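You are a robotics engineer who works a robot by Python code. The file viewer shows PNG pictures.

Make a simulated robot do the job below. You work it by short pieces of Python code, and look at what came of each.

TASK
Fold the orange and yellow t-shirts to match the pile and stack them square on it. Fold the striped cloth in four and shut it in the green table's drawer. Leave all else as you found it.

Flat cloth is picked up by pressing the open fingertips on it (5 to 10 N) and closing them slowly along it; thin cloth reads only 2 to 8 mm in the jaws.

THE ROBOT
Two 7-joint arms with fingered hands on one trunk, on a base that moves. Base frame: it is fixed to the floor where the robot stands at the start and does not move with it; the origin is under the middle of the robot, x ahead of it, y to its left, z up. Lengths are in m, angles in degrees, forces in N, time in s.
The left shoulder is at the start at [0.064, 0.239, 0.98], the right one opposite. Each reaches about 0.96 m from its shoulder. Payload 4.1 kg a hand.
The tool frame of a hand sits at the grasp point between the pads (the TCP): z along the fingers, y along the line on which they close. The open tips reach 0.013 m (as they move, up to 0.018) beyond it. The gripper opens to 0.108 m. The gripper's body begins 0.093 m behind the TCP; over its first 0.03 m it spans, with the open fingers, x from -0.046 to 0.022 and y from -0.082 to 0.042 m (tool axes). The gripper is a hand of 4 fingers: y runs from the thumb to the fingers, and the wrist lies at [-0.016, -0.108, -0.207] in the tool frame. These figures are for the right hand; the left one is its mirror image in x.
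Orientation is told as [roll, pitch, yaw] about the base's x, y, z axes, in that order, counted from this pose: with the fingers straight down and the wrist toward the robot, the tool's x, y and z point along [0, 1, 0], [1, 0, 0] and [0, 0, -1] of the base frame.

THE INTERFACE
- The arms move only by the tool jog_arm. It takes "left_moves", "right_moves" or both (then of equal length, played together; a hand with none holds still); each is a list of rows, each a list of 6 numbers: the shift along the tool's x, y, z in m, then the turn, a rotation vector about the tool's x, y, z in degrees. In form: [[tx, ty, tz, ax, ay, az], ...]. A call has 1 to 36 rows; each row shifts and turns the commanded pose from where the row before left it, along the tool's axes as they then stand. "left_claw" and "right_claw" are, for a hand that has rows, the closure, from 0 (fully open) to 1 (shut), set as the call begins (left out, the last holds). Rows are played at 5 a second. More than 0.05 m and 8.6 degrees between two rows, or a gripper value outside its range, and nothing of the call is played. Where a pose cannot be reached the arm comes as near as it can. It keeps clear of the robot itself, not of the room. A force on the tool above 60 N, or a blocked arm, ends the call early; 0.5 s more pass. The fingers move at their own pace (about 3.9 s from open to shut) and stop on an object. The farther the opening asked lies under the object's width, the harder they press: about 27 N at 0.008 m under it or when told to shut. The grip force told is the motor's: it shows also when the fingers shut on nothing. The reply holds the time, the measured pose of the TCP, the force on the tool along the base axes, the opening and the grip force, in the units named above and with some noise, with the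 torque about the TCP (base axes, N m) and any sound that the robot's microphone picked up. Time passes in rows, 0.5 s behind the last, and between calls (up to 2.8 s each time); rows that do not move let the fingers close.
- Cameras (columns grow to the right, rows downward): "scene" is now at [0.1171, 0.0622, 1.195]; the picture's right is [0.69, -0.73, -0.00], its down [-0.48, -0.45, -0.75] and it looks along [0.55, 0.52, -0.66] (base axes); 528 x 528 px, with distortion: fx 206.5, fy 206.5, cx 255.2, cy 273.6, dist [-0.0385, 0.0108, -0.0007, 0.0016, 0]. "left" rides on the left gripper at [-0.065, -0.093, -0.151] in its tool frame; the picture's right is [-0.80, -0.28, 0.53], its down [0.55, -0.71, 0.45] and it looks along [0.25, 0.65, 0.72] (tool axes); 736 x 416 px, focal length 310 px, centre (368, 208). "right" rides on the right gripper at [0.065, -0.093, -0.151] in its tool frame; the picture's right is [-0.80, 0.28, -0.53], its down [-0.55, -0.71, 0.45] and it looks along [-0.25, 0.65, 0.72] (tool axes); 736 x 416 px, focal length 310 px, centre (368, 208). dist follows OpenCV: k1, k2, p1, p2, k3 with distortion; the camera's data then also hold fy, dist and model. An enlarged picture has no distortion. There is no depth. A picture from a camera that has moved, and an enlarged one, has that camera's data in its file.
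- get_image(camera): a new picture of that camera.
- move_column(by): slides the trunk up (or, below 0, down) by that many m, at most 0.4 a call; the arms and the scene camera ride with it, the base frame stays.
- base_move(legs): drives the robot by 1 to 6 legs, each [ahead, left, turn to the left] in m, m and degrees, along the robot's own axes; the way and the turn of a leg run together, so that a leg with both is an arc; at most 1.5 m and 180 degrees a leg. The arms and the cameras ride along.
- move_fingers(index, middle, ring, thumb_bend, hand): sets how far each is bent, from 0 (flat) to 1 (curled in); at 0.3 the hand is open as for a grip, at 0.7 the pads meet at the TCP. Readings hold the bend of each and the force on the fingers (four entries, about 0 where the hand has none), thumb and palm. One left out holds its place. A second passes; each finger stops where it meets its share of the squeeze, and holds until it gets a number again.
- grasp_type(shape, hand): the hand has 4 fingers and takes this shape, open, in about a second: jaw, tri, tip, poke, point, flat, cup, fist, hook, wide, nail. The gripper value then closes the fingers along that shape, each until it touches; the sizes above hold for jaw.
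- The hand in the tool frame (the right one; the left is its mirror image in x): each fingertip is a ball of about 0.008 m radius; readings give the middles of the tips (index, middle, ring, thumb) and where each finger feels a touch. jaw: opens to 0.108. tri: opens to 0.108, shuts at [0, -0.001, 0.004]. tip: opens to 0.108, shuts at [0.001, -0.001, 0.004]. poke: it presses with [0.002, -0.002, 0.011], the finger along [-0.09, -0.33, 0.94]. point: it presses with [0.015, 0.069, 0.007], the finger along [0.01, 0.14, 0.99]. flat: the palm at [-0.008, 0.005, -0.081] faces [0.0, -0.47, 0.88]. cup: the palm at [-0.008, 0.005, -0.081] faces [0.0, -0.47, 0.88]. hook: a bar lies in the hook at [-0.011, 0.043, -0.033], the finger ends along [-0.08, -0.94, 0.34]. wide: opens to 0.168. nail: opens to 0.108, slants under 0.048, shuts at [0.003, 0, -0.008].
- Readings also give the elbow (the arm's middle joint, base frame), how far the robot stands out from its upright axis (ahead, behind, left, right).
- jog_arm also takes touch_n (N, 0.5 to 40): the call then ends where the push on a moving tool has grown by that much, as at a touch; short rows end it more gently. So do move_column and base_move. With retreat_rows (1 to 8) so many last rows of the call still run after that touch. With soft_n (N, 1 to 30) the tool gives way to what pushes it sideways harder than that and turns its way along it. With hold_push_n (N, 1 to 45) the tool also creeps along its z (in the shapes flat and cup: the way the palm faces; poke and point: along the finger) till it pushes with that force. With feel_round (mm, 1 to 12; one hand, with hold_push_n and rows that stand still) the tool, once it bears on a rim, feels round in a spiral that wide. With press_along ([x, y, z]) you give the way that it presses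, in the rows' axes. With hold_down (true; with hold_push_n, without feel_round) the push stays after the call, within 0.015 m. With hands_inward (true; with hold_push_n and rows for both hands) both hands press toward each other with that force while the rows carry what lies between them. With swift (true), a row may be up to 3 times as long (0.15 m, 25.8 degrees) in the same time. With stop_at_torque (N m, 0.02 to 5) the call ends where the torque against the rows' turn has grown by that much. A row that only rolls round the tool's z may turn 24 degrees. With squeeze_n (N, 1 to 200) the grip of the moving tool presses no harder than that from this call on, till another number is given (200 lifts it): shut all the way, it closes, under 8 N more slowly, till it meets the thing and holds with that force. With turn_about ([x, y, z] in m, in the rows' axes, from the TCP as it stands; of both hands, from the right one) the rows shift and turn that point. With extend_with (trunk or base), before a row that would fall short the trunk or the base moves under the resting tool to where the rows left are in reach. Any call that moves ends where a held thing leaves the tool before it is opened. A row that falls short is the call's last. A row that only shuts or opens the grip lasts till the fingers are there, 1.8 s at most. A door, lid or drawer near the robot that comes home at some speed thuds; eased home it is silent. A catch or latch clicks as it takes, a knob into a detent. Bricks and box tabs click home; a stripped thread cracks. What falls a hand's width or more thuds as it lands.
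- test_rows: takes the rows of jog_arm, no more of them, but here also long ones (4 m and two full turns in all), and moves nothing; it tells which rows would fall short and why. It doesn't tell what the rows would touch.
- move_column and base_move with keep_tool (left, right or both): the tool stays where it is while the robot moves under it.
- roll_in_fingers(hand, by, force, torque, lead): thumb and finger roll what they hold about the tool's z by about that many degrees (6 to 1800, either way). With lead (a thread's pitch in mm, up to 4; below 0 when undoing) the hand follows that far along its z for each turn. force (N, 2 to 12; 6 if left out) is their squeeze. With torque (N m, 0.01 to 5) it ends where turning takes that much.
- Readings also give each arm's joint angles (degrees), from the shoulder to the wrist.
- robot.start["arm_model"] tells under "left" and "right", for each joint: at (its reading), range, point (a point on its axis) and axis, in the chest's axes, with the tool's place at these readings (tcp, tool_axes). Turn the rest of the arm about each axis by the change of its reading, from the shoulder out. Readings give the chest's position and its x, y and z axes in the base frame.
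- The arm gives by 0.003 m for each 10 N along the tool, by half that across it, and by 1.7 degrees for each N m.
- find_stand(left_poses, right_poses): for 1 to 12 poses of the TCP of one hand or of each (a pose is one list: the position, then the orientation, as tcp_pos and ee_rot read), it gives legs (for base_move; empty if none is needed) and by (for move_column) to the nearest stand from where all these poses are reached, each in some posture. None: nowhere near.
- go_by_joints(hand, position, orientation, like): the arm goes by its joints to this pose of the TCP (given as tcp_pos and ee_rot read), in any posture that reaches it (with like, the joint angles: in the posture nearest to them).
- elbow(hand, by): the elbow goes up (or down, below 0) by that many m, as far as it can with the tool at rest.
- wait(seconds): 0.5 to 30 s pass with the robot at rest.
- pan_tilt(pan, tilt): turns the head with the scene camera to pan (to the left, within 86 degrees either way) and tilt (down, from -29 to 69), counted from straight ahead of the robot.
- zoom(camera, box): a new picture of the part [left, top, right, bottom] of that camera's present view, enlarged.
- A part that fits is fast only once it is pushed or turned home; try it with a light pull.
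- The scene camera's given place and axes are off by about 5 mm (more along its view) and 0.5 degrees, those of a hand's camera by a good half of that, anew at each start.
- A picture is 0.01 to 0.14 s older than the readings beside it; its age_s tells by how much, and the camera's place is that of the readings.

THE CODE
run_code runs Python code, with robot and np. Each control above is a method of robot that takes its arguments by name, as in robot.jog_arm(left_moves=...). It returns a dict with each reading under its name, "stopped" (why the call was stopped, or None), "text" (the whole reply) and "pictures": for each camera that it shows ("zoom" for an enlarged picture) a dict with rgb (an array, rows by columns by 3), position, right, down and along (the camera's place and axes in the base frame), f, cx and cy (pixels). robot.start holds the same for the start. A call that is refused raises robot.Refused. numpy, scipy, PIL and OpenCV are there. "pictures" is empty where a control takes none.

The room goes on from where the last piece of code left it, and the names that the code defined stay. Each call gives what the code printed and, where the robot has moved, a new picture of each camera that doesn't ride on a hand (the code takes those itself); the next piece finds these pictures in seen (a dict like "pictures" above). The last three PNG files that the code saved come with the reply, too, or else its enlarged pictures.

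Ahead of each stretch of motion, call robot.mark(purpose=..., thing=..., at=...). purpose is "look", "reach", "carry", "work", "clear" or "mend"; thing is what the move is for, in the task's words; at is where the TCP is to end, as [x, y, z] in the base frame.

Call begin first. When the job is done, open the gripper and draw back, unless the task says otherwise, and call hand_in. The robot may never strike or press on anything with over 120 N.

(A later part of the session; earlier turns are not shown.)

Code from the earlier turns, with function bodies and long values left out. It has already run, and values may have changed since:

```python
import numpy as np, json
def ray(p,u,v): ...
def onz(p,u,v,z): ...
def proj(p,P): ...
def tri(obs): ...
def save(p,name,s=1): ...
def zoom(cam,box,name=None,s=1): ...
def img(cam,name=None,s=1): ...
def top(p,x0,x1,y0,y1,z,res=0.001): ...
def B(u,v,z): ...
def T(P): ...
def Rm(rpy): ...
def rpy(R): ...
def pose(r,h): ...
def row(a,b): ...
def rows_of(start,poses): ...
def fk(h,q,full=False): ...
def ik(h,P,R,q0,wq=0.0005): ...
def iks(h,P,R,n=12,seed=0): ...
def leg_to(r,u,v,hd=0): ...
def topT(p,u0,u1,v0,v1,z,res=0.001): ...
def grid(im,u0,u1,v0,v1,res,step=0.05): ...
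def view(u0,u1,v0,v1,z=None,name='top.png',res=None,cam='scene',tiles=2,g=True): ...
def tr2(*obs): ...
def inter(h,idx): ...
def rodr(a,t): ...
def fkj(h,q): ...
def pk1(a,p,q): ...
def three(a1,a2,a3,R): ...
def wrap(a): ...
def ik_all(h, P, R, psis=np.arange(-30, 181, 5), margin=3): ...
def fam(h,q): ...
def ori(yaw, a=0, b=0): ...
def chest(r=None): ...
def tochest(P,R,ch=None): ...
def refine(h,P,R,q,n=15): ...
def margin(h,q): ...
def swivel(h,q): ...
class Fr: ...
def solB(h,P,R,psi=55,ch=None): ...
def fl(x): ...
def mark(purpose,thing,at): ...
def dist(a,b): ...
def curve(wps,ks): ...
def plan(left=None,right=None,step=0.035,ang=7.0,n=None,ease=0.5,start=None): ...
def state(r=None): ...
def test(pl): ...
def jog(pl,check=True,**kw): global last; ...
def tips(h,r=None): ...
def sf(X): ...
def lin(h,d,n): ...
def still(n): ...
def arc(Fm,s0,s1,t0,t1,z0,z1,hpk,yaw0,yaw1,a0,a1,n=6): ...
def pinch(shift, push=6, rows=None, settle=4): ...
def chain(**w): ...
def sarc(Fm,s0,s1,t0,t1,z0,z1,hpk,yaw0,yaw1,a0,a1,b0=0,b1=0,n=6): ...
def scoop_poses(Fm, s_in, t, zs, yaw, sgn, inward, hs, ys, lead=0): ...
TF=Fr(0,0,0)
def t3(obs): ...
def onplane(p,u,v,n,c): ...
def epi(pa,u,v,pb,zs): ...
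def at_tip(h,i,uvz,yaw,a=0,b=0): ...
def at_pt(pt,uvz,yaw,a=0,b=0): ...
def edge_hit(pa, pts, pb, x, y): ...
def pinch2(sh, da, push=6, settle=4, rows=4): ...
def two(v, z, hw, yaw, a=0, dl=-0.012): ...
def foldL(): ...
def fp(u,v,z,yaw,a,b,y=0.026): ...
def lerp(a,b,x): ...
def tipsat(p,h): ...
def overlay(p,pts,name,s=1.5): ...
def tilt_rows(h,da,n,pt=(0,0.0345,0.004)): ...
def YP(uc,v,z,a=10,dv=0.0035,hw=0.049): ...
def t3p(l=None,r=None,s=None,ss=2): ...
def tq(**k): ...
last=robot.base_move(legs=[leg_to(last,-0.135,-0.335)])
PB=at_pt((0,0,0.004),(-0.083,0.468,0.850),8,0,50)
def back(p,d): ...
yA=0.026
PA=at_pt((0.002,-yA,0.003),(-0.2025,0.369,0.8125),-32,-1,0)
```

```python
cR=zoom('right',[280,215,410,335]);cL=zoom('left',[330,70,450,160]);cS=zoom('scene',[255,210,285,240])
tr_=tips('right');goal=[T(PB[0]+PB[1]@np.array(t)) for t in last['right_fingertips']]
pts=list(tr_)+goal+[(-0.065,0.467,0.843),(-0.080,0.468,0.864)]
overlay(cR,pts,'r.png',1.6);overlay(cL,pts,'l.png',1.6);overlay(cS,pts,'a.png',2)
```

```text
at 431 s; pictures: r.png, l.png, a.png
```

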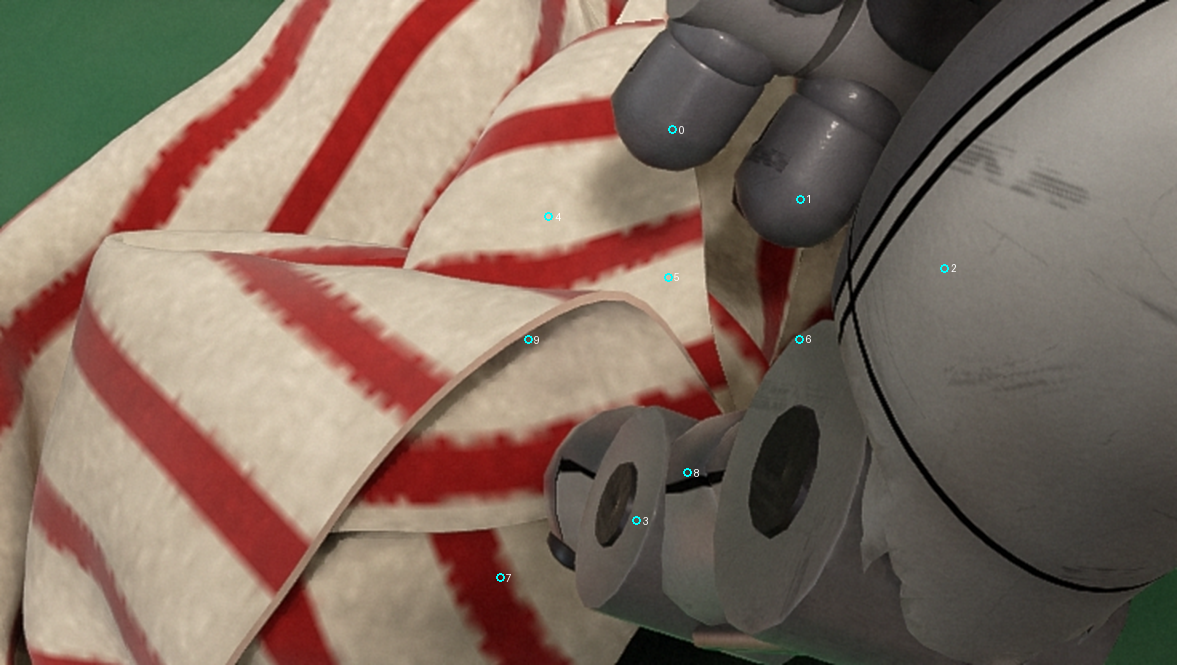

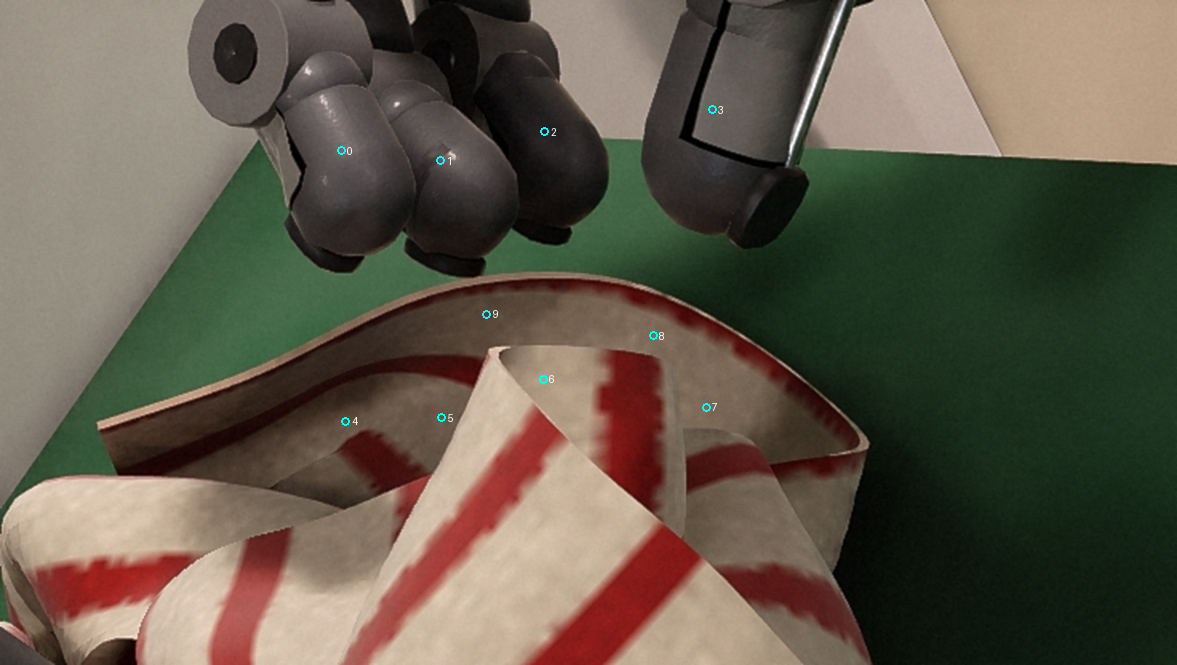

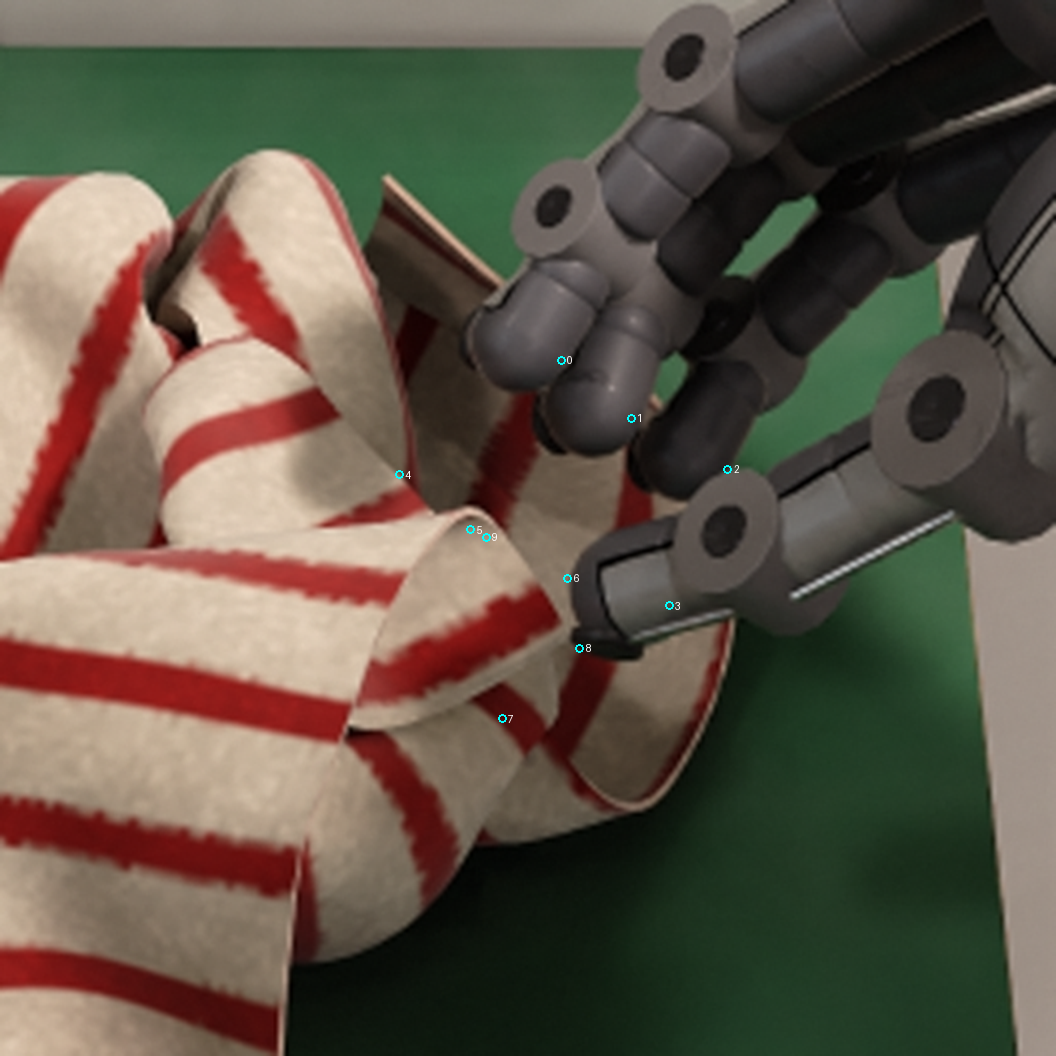

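```python
print('index',tq(cR=(672,112),cL=(352,196),cS=(522,342)),tr_[0].round(4))
print('middle',tq(cR=(798,188),cL=(460,203),cS=(598,405)),tr_[1].round(4))
print('thumb',tq(cL=(710,165),cS=(630,585),cR=(610,480)),tr_[3].round(4))
print('apex',tq(cR=(610,292),cL=(497,349),cS=(470,509)))
print('s11a',tq(cR=(706,385),cL=(607,351),cS=(535,585)))
print('s9',tq(cR=(450,382),cL=(535,408),cS=(405,574)))
print('B',tq(cL=(678,362),cS=(565,634)))
print('long edge x stripe',tq(cR=(465,530),cL=(688,470),cS=(485,688)))
```

```text
index (array([-0.0723,  0.4966,  0.8721]), array([0.0007, 0.0037, 0.0032])) [-0.0689  0.4925  0.8755]
middle (array([-0.0602,  0.4989,  0.8578]), array([0.0008, 0.0039, 0.0033])) [-0.0574  0.4959  0.8614]
thumb (array([-0.0594,  0.4523,  0.8666]), array([0.0036, 0.0023, 0.0013])) [-0.0545  0.4498  0.868 ]
apex (array([-0.079 ,  0.48  ,  0.8552]), array([0.0012, 0.0042, 0.0035]))
s11a (array([-0.0686,  0.4777,  0.8426]), array([0.0012, 0.0038, 0.0034]))
s9 (array([-0.0894,  0.461 ,  0.8604]), array([0.001 , 0.0037, 0.0033]))
B (array([-0.0671,  0.4653,  0.8432]), array([0.0031, 0.0031]))
long edge x stripe (array([-0.0826,  0.449 ,  0.8491]), array([0.002 , 0.004 , 0.0035]))
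at 431 s; pictures: none, as the robot has not moved
```

```python
PB=at_pt((0,0,0.004),(-0.0800,0.472,0.8468),8,0,50)
mark('reach','striped cloth',PB)
jog(plan(left=[back(PA,0.022)],right=[PB],step=0.01))
print(tips('left').round(4),tips('right').round(4))
cR=zoom('right',[280,215,410,335],'r.png',1.6);cL=zoom('left',[300,50,480,190],'l.png',1.6);cS=zoom('scene',[255,210,285,240],'a.png',2)
```

```text
4 rows: ok
L uvz [-0.1874  0.3901  0.8383] yaw -32 a -1 F [0.7, -1.3, 0.4] w 0.0355 gf 0.1 ff [0.0, 0.0, 0.1, 0.0, 0.0, 0.0] q [43, 22, -51, 79, 32, -54, 24]
R uvz [-0.0773  0.4726  0.8501] yaw 8 a -0 F [-1.6, 0.1, 1.5] w 0.0307 gf 0.1 ff [0.0, 0.0, 0.1, 0.0, 0.0, 0.0] q [53, 22, -47, 44, 104, -33, 2]
t 432.9 stopped None {"left joints allow a turn about the tool's z of": [70.0, -110.0], "right joints allow a turn about the tool's z of": [0.0, 0.0]} chest z 1.2989
[[-0.1667  0.4074  0.8342]
 [-0.1825  0.416   0.8335]
 [-0.1976  0.4272  0.8381]
 [-0.2019  0.3695  0.8346]] [[-0.0892  0.4931  0.8543]
 [-0.0778  0.4966  0.8402]
 [-0.0623  0.4987  0.8285]
 [-0.0748  0.4504  0.8465]]
at 433 s; pictures: scene, r.png, l.png, a.png
```

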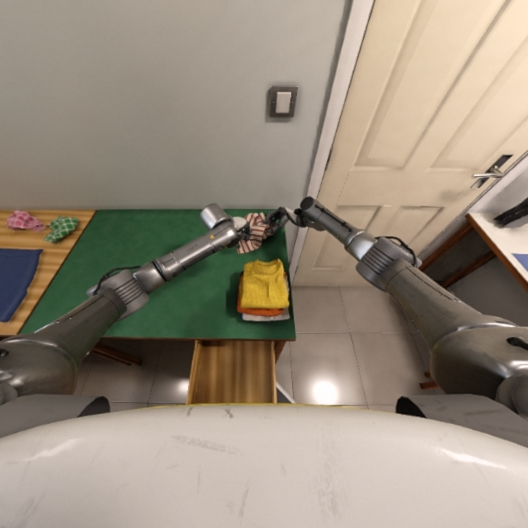

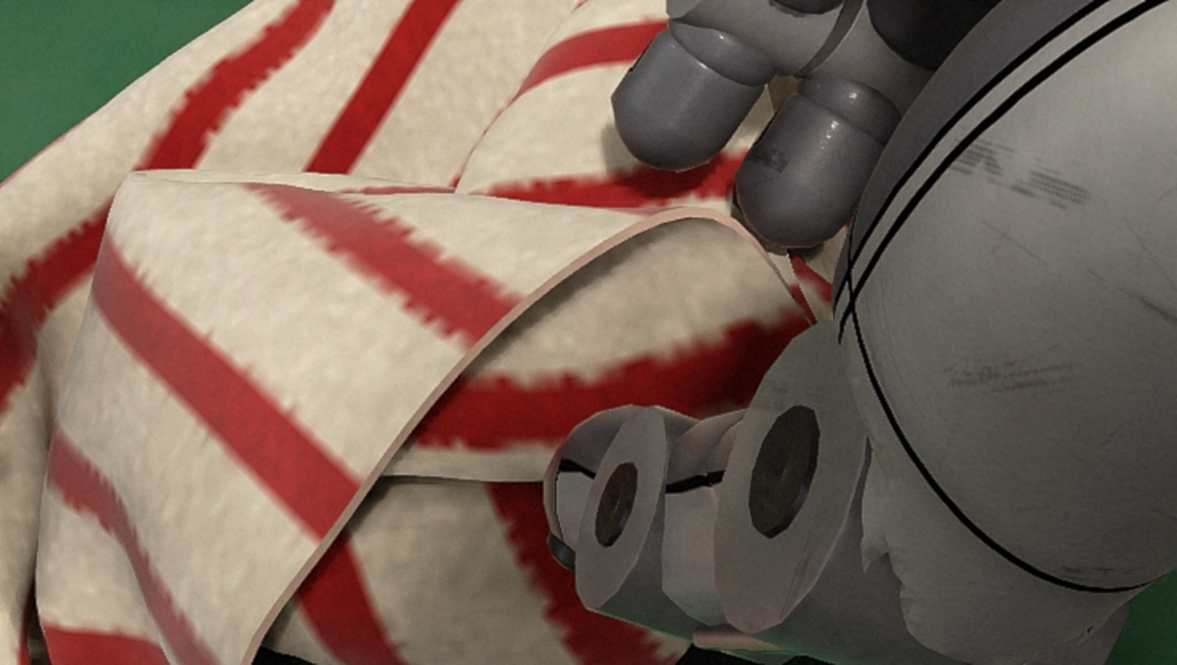

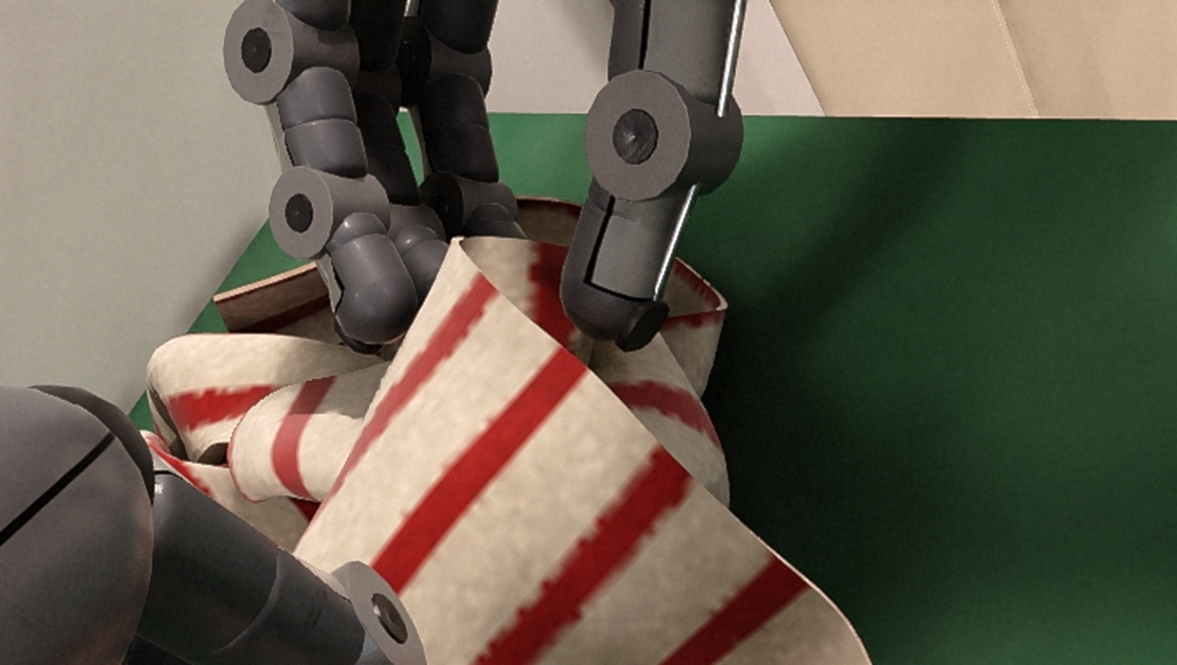

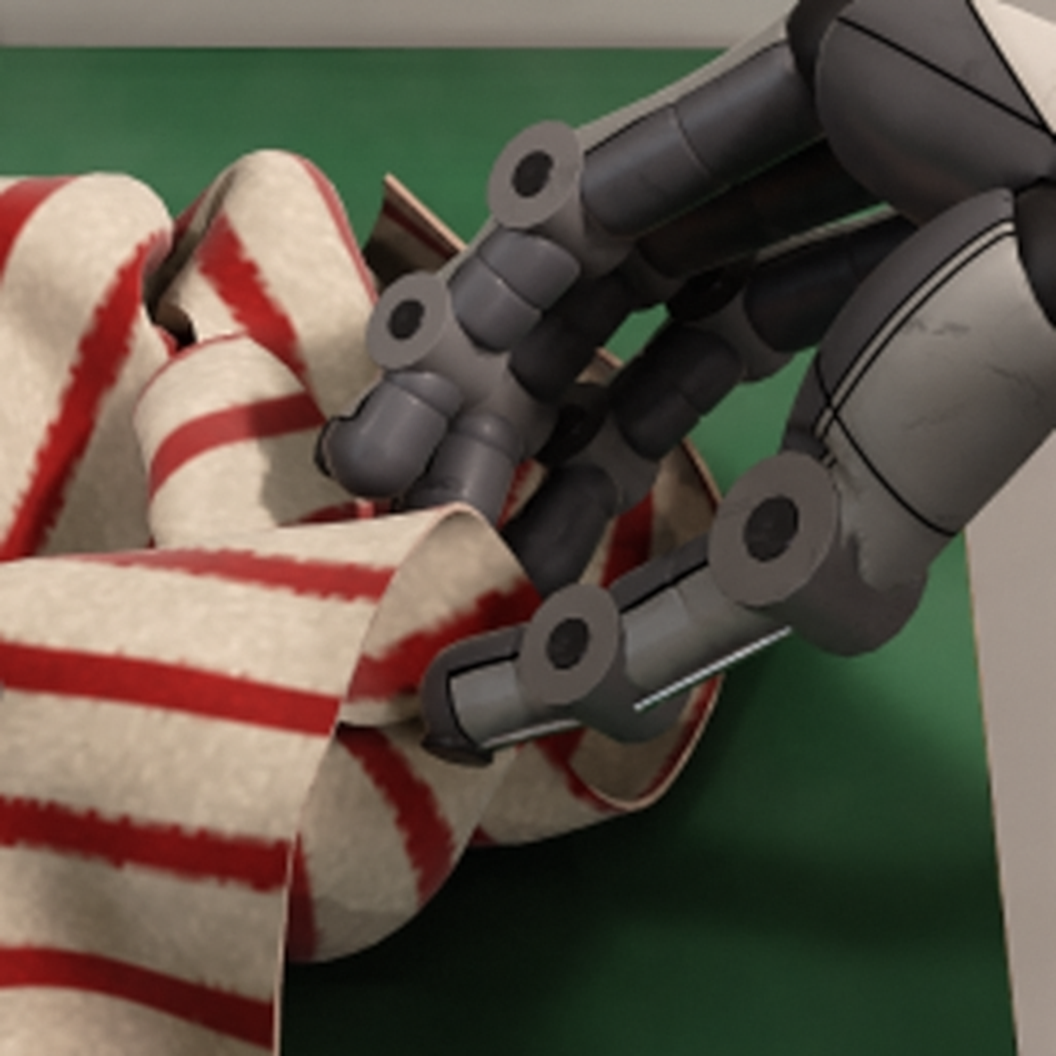

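```python
PB2=at_pt((0,0,0.004),(-0.0812,0.4715,0.8492),8,0,50)
PA=at_pt((0.002,-0.0272,0.003),(-0.2025,0.369,0.8125),-32,-1,0)
mark('work','striped cloth',PB2)
pl=plan(left=[PA],right=[PB2],n=5)
pl={k:v+still(3) for k,v in pl.items()}
jog(pl,right_claw=1)
jog({'left_moves':still(4)},check=False,hold_push_n=7)
print(tips('left').round(4),tips('right').round(4))
pL=img('left','l.png',1.5);pR=img('right','r.png',1.5);pS=zoom('scene',[220,200,290,270],'a.png',2)
```

```text
8 rows: ok
L uvz [-0.1865  0.3912  0.8157] yaw -32 a -1 F [0.7, -0.8, -0.5] w 0.0355 gf 0.0 ff [0.0, 0.0, 0.0, 0.1, 0.0, 0.0] q [42, 21, -52, 76, 32, -51, 22]
R uvz [-0.0778  0.4714  0.8517] yaw 8 a -0 F [-0.9, 1.0, 1.2] w 0.0 gf 27.8 ff [0.0, 0.0, 0.1, 0.0, 0.1, 0.0] q [53, 22, -48, 45, 104, -32, 3]
t 435.0 stopped None {'left_mean force': [0.84, -0.87, -0.59], 'right_mean force': [-1.23, 1.12, 0.93], "left joints allow a turn about the tool's z of": [60.0, -110.0], "right joints allow a turn about the tool's z of": [0.0, 0.0]} chest z 1.2989
L uvz [-0.1863  0.3914  0.813 ] yaw -32 a -1 F [-0.7, -0.2, 6.7] w 0.0355 gf 0.0 ff [0.0, 0.0, 0.0, 0.0, 3.8, 0.1] q [42, 21, -52, 75, 32, -51, 22]
R uvz [-0.078   0.4712  0.8521] yaw 8 a -0 F [-1.4, 1.4, 0.1] w 0.0 gf 27.0 ff [0.1, 0.0, 0.1, 0.0, 0.1, 0.1] q [53, 22, -47, 45, 104, -32, 2]
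t 436.4 stopped None {'left_mean force': [-0.45, -0.69, 5.11], 'left_touch': [None, None, None, [-0.0017, -0.0291, 0.0127]], 'right_mean force': [-1.31, 1.11, 0.86], "left joints allow a turn about the tool's z of": [60.0, -110.0]} chest z 1.2989
[[-0.165   0.4081  0.8099]
 [-0.1812  0.4173  0.8083]
 [-0.1962  0.4286  0.813 ]
 [-0.2011  0.371   0.8092]] [[-0.0866  0.4698  0.8566]
 [-0.0771  0.4731  0.8434]
 [-0.0599  0.4737  0.8306]
 [-0.0806  0.4641  0.8501]]
at 436 s; pictures: scene, l.png, r.png, a.png
```

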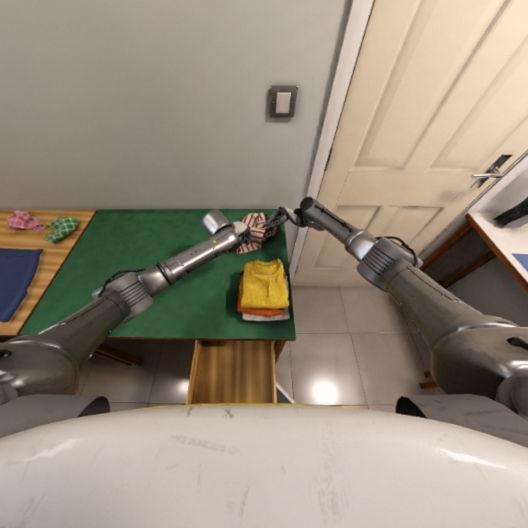

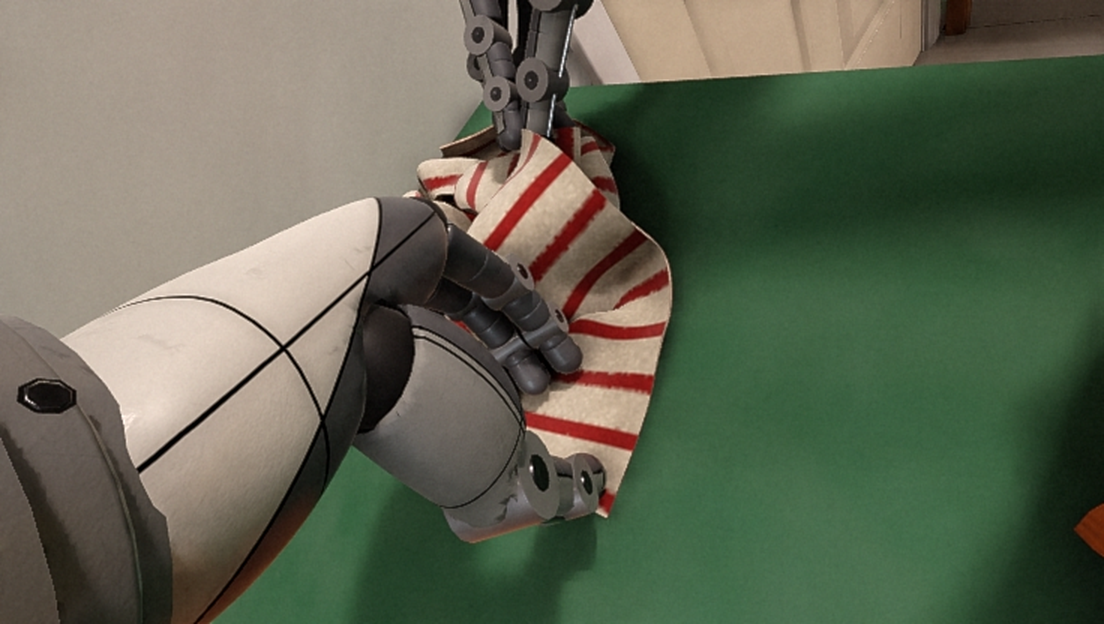

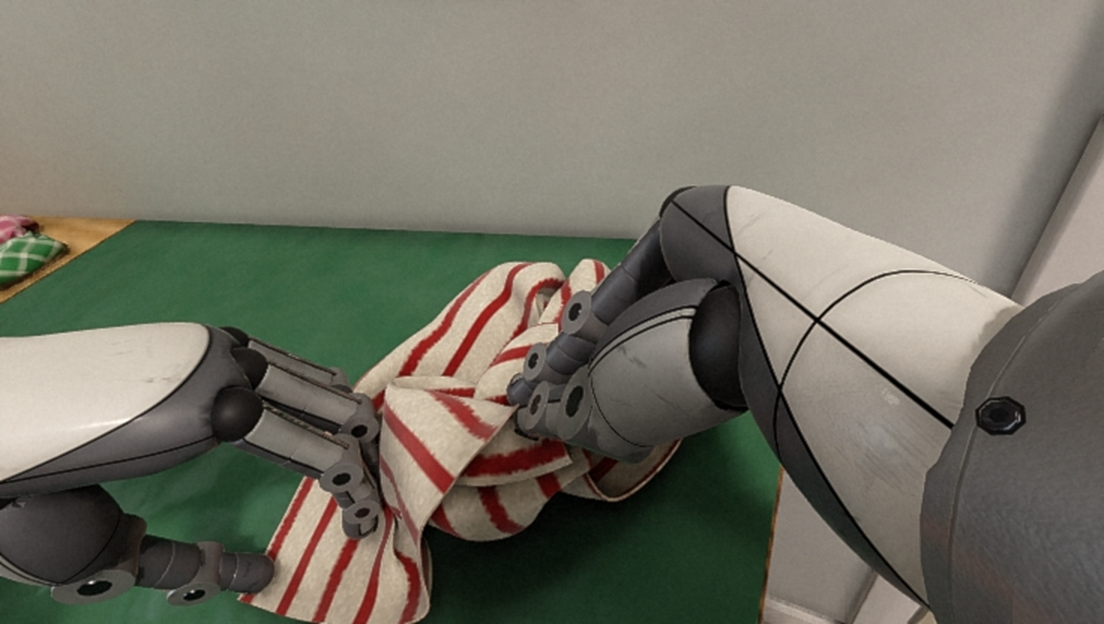

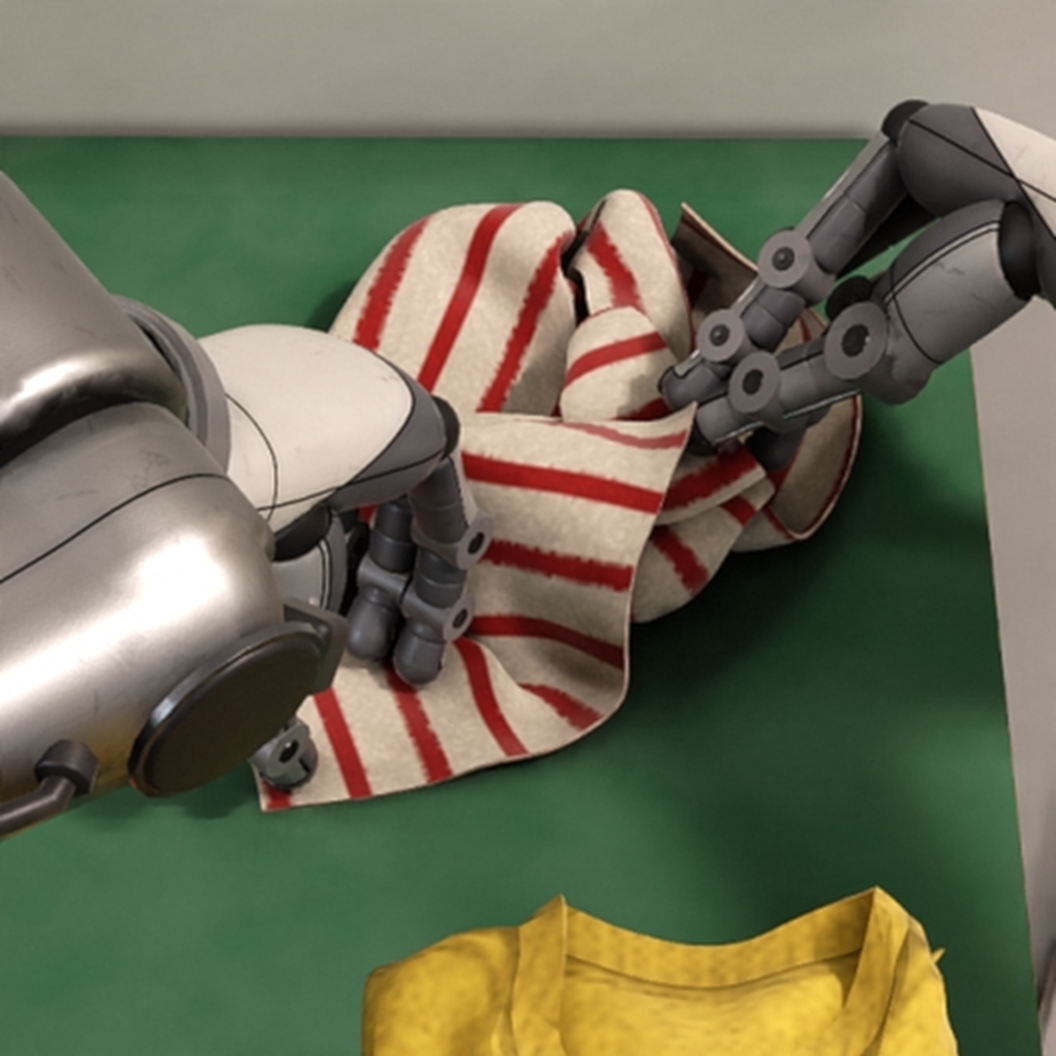

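```python
mark('work','striped cloth',pose(last,'left'))
n=5
jog({'left_moves':[[0,0.012/n,0,0.3,0,0]]*n+still(4)},check=False,hold_push_n=7,left_claw=1)
print(tips('left').round(4))
pL=img('left','l.png',1.5);pR=img('right','r.png',1.5);pS=zoom('scene',[220,200,290,270],'a.png',2)
```

```text
L uvz [-0.18    0.4017  0.8133] yaw -32 a 0 F [-0.7, -1.2, 6.2] w 0.0 gf 27.2 ff [0.0, 0.0, 0.0, 0.0, 0.4, 0.0] q [44, 19, -52, 71, 34, -51, 21]
R uvz [-0.078   0.4711  0.8522] yaw 8 a -0 F [-1.3, 2.3, 0.6] w 0.0 gf 27.1 ff [0.0, 0.1, 0.1, 0.0, 0.1, 0.0] q [53, 22, -47, 45, 104, -32, 2]
t 438.7 stopped None {'left_mean force': [-0.72, -1.31, 6.54], 'left_touch': [None, None, None, [-0.0045, -0.0119, 0.0136]], 'right_mean force': [-1.32, 2.3, 0.63], "left joints allow a turn about the tool's z of": [50.0, -100.0]} chest z 1.2989
[[-0.1698  0.3984  0.8079]
 [-0.185   0.4069  0.8084]
 [-0.2022  0.4163  0.8136]
 [-0.1827  0.3941  0.8092]]
at 439 s; pictures: scene, l.png, r.png, a.png
```

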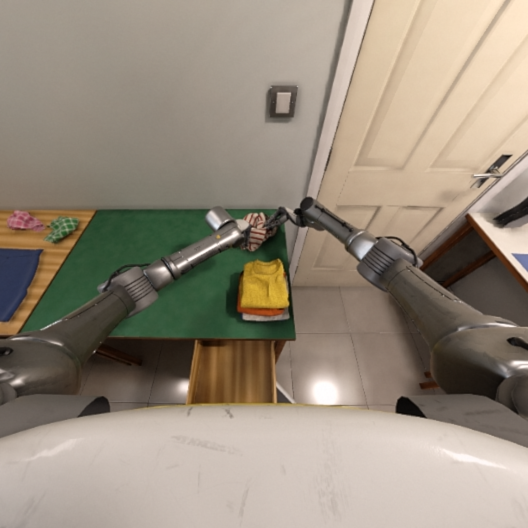

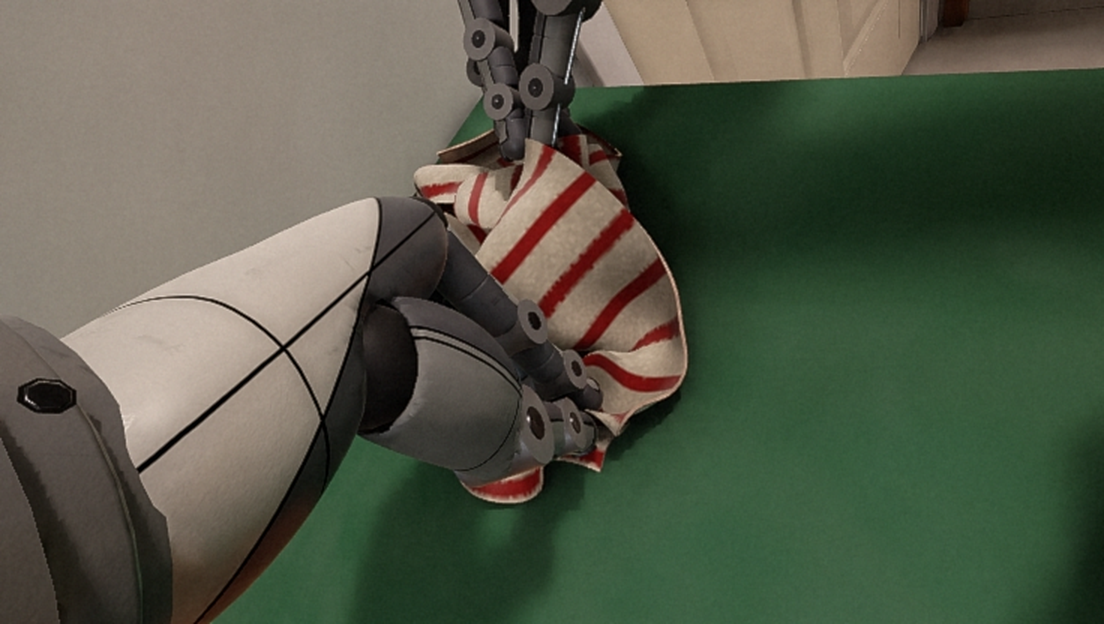

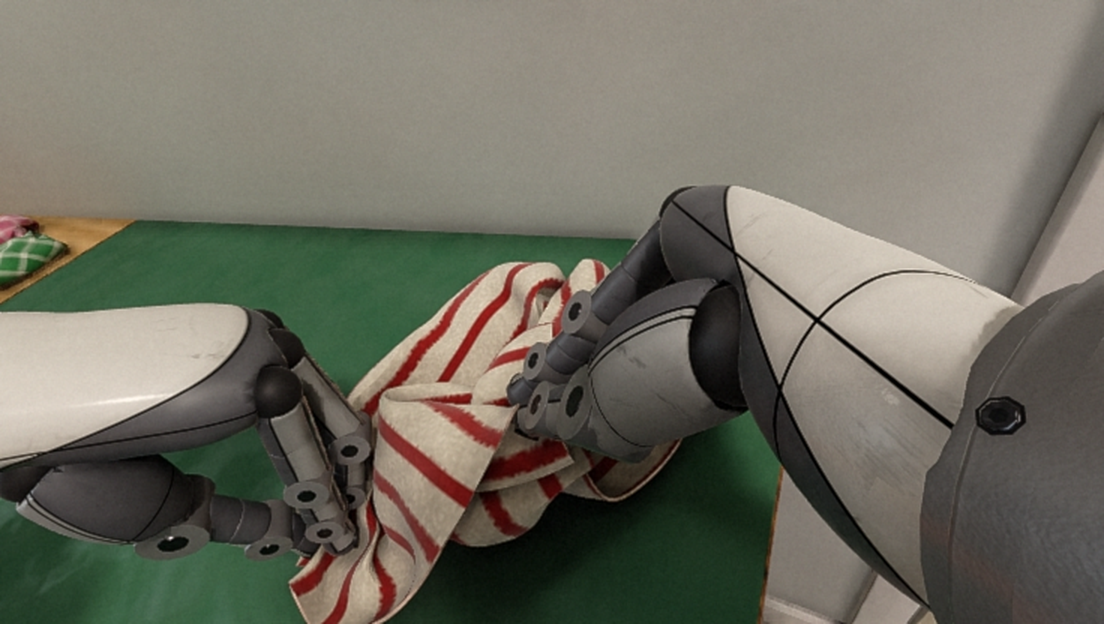

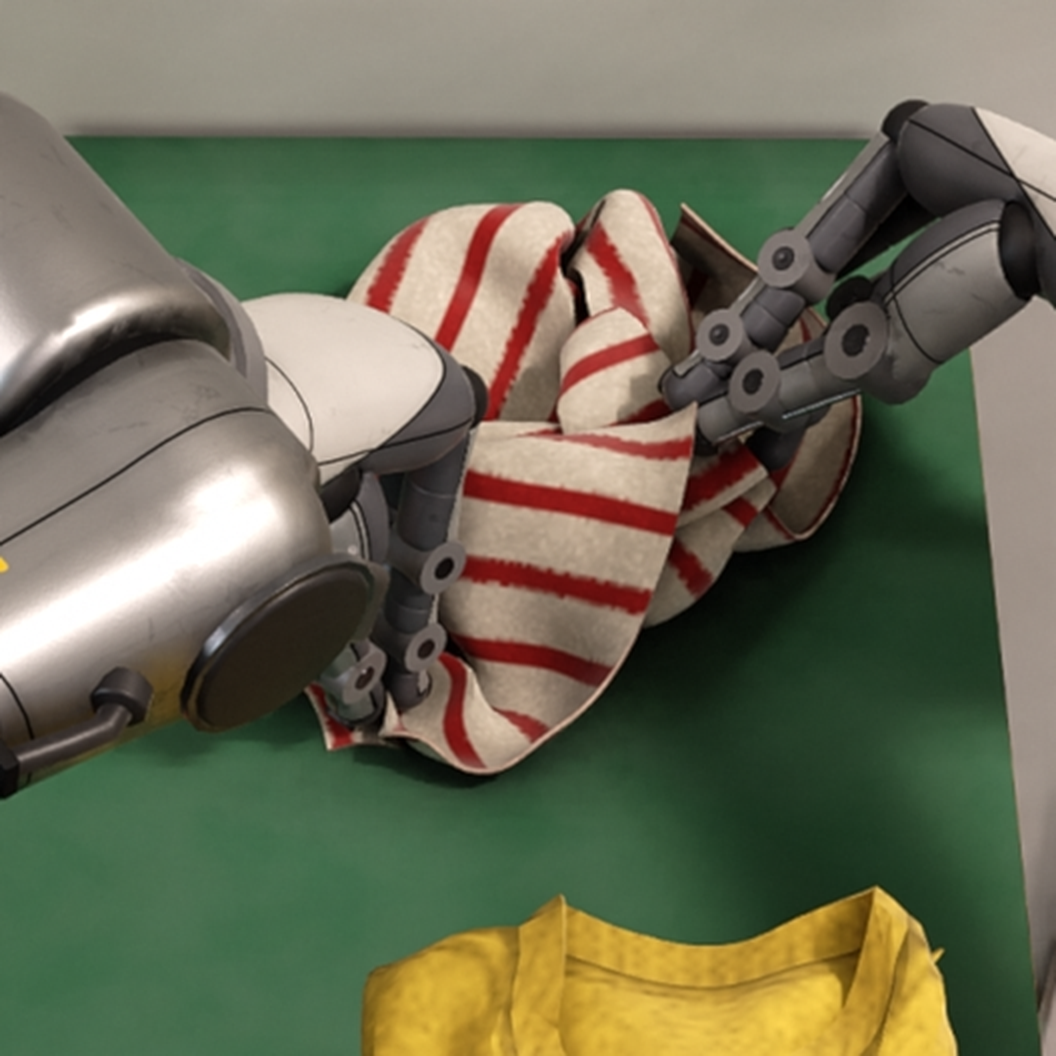

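```python
L=[TF.pose(-0.185,0.402,0.845,-32,0,0),TF.pose(-0.225,0.415,0.92,-28,0,0),TF.pose(-0.265,0.42,1.0,-25,0,0)]
R=[TF.pose(-0.078,0.468,0.885,8,0,45),TF.pose(-0.085,0.45,0.95,10,0,30),TF.pose(-0.10,0.43,1.02,12,0,15)]
mark('carry','striped cloth',R[-1])
jog(plan(left=L,right=R,step=0.022))
pL=img('left','l.png',1.5);pR=img('right','r.png',1.5);pS=zoom('scene',[190,160,310,280],'a.png',2)
```

```text
11 rows: ok
L uvz [-0.2662  0.4202  0.9954] yaw -25 a 0 F [0.9, -1.6, -2.5] w 0.0 gf 26.7 ff [0.0, 0.0, 0.1, 0.0, 0.0, 0.0] q [50, 33, -42, 91, 42, -72, 27]
R uvz [-0.1006  0.4314  1.0193] yaw 12 a 0 F [-1.1, -0.7, 0.6] w 0.0 gf 26.5 ff [0.0, 0.0, 0.0, 0.1, 0.0, 0.1] q [73, 40, -78, 89, 54, -48, 70]
t 442.3 stopped None {"left joints allow a turn about the tool's z of": [80.0, -80.0], "right joints allow a turn about the tool's z of": [100.0, -30.0]} chest z 1.2981
at 442 s; pictures: scene, l.png, r.png, a.png
```

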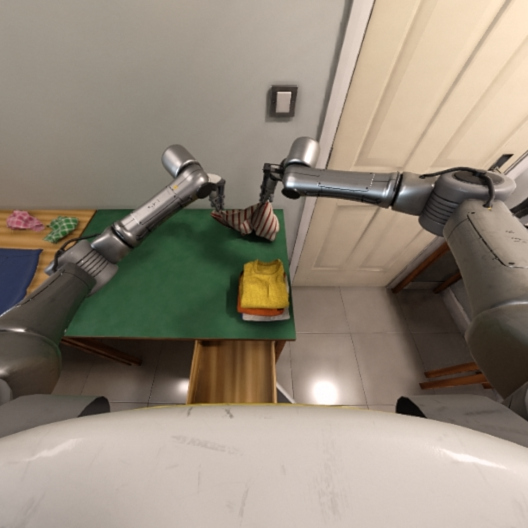

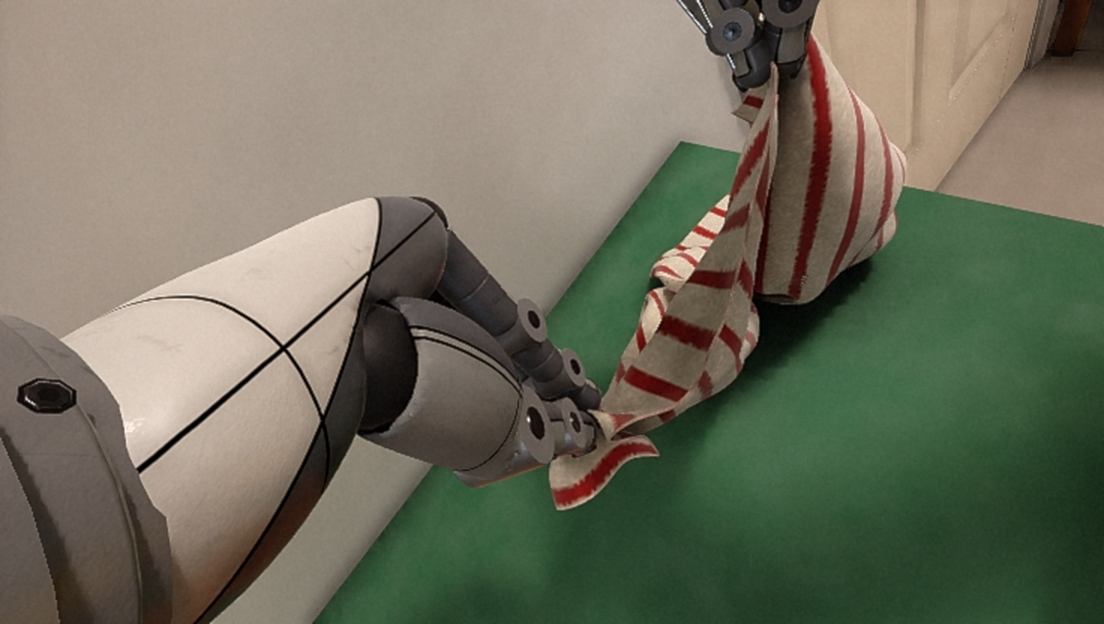

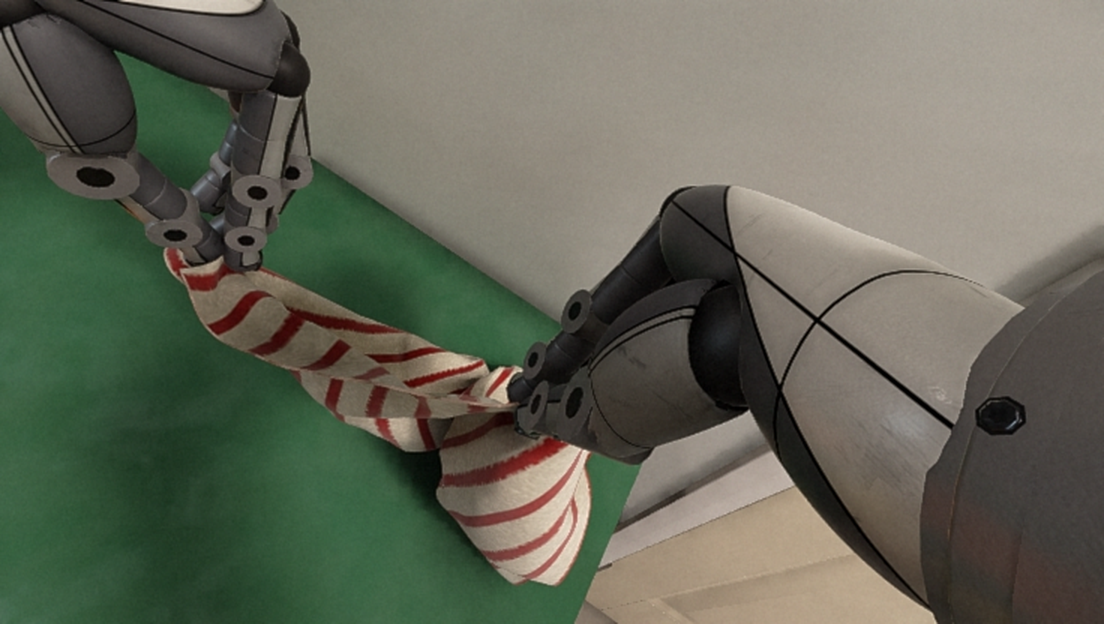

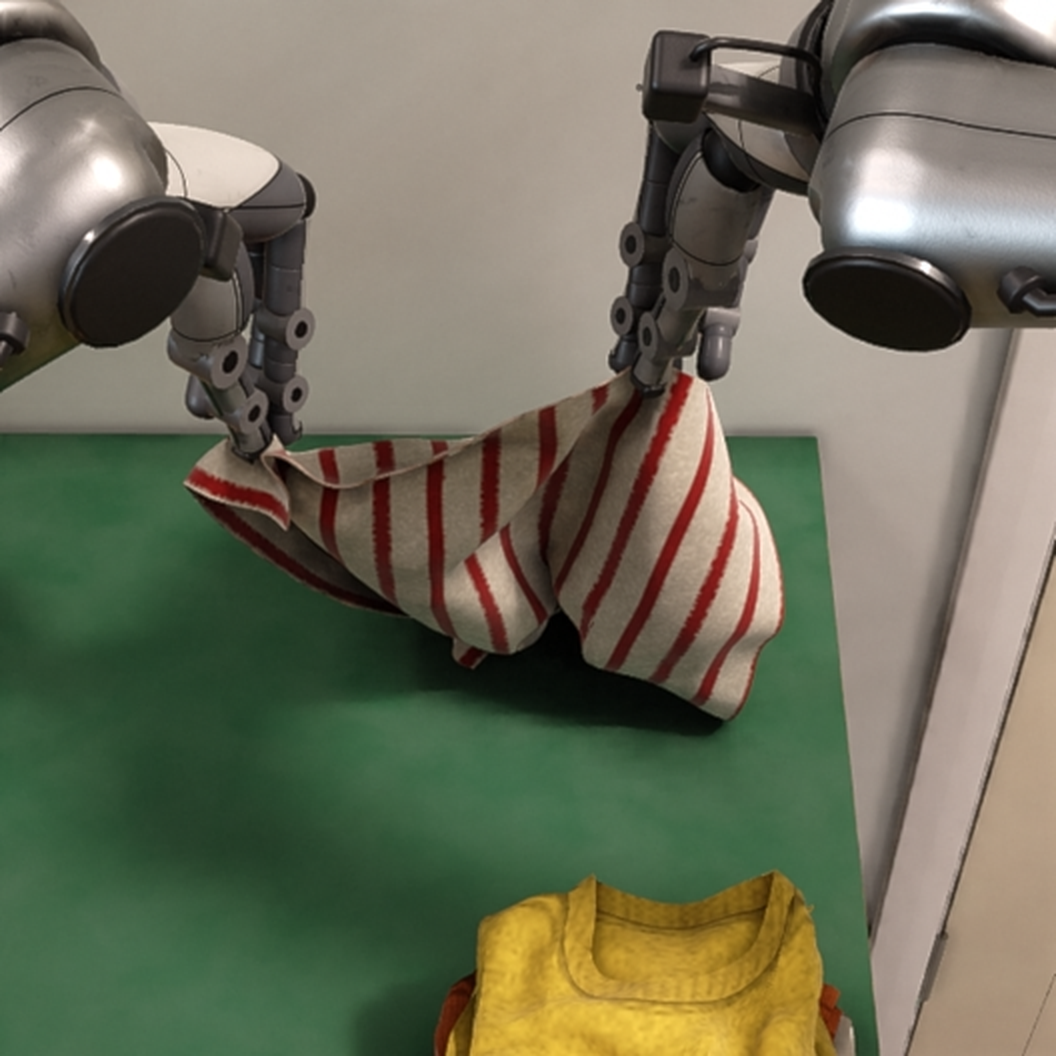

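```python
L=[TF.pose(-0.30,0.41,1.10,-25,0,0),TF.pose(-0.345,0.385,1.22,-25,-5,0)]
R=[TF.pose(-0.13,0.42,1.115,12,0,10),TF.pose(-0.17,0.39,1.23,15,-5,5)]
mark('carry','striped cloth',R[-1])
jog(plan(left=L,right=R,step=0.03))
pL=img('left','l.png',1.5);pR=img('right','r.png',1.5);pS=zoom('scene',[140,100,320,280],'a.png',2)
```

```text
10 rows: ok
L uvz [-0.3452  0.385   1.22  ] yaw -25 a -5 F [0.4, -0.7, -1.1] w 0.0 gf 26.9 ff [0.1, 0.1, 0.0, 0.1, 0.0, 0.0] q [59, 48, -28, 106, 60, -87, 28]
R uvz [-0.1708  0.39    1.2302] yaw 15 a -5 F [-2.3, 1.2, 0.2] w 0.0 gf 26.6 ff [0.0, 0.0, 0.0, 0.0, 0.1, 0.0] q [93, 40, -74, 99, 62, -69, 72]
t 445.8 stopped None {"left joints allow a turn about the tool's z of": [110.0, -90.0], "right joints allow a turn about the tool's z of": [110.0, -110.0]} chest z 1.2995
at 447 s; pictures: scene, l.png, r.png, a.png
```

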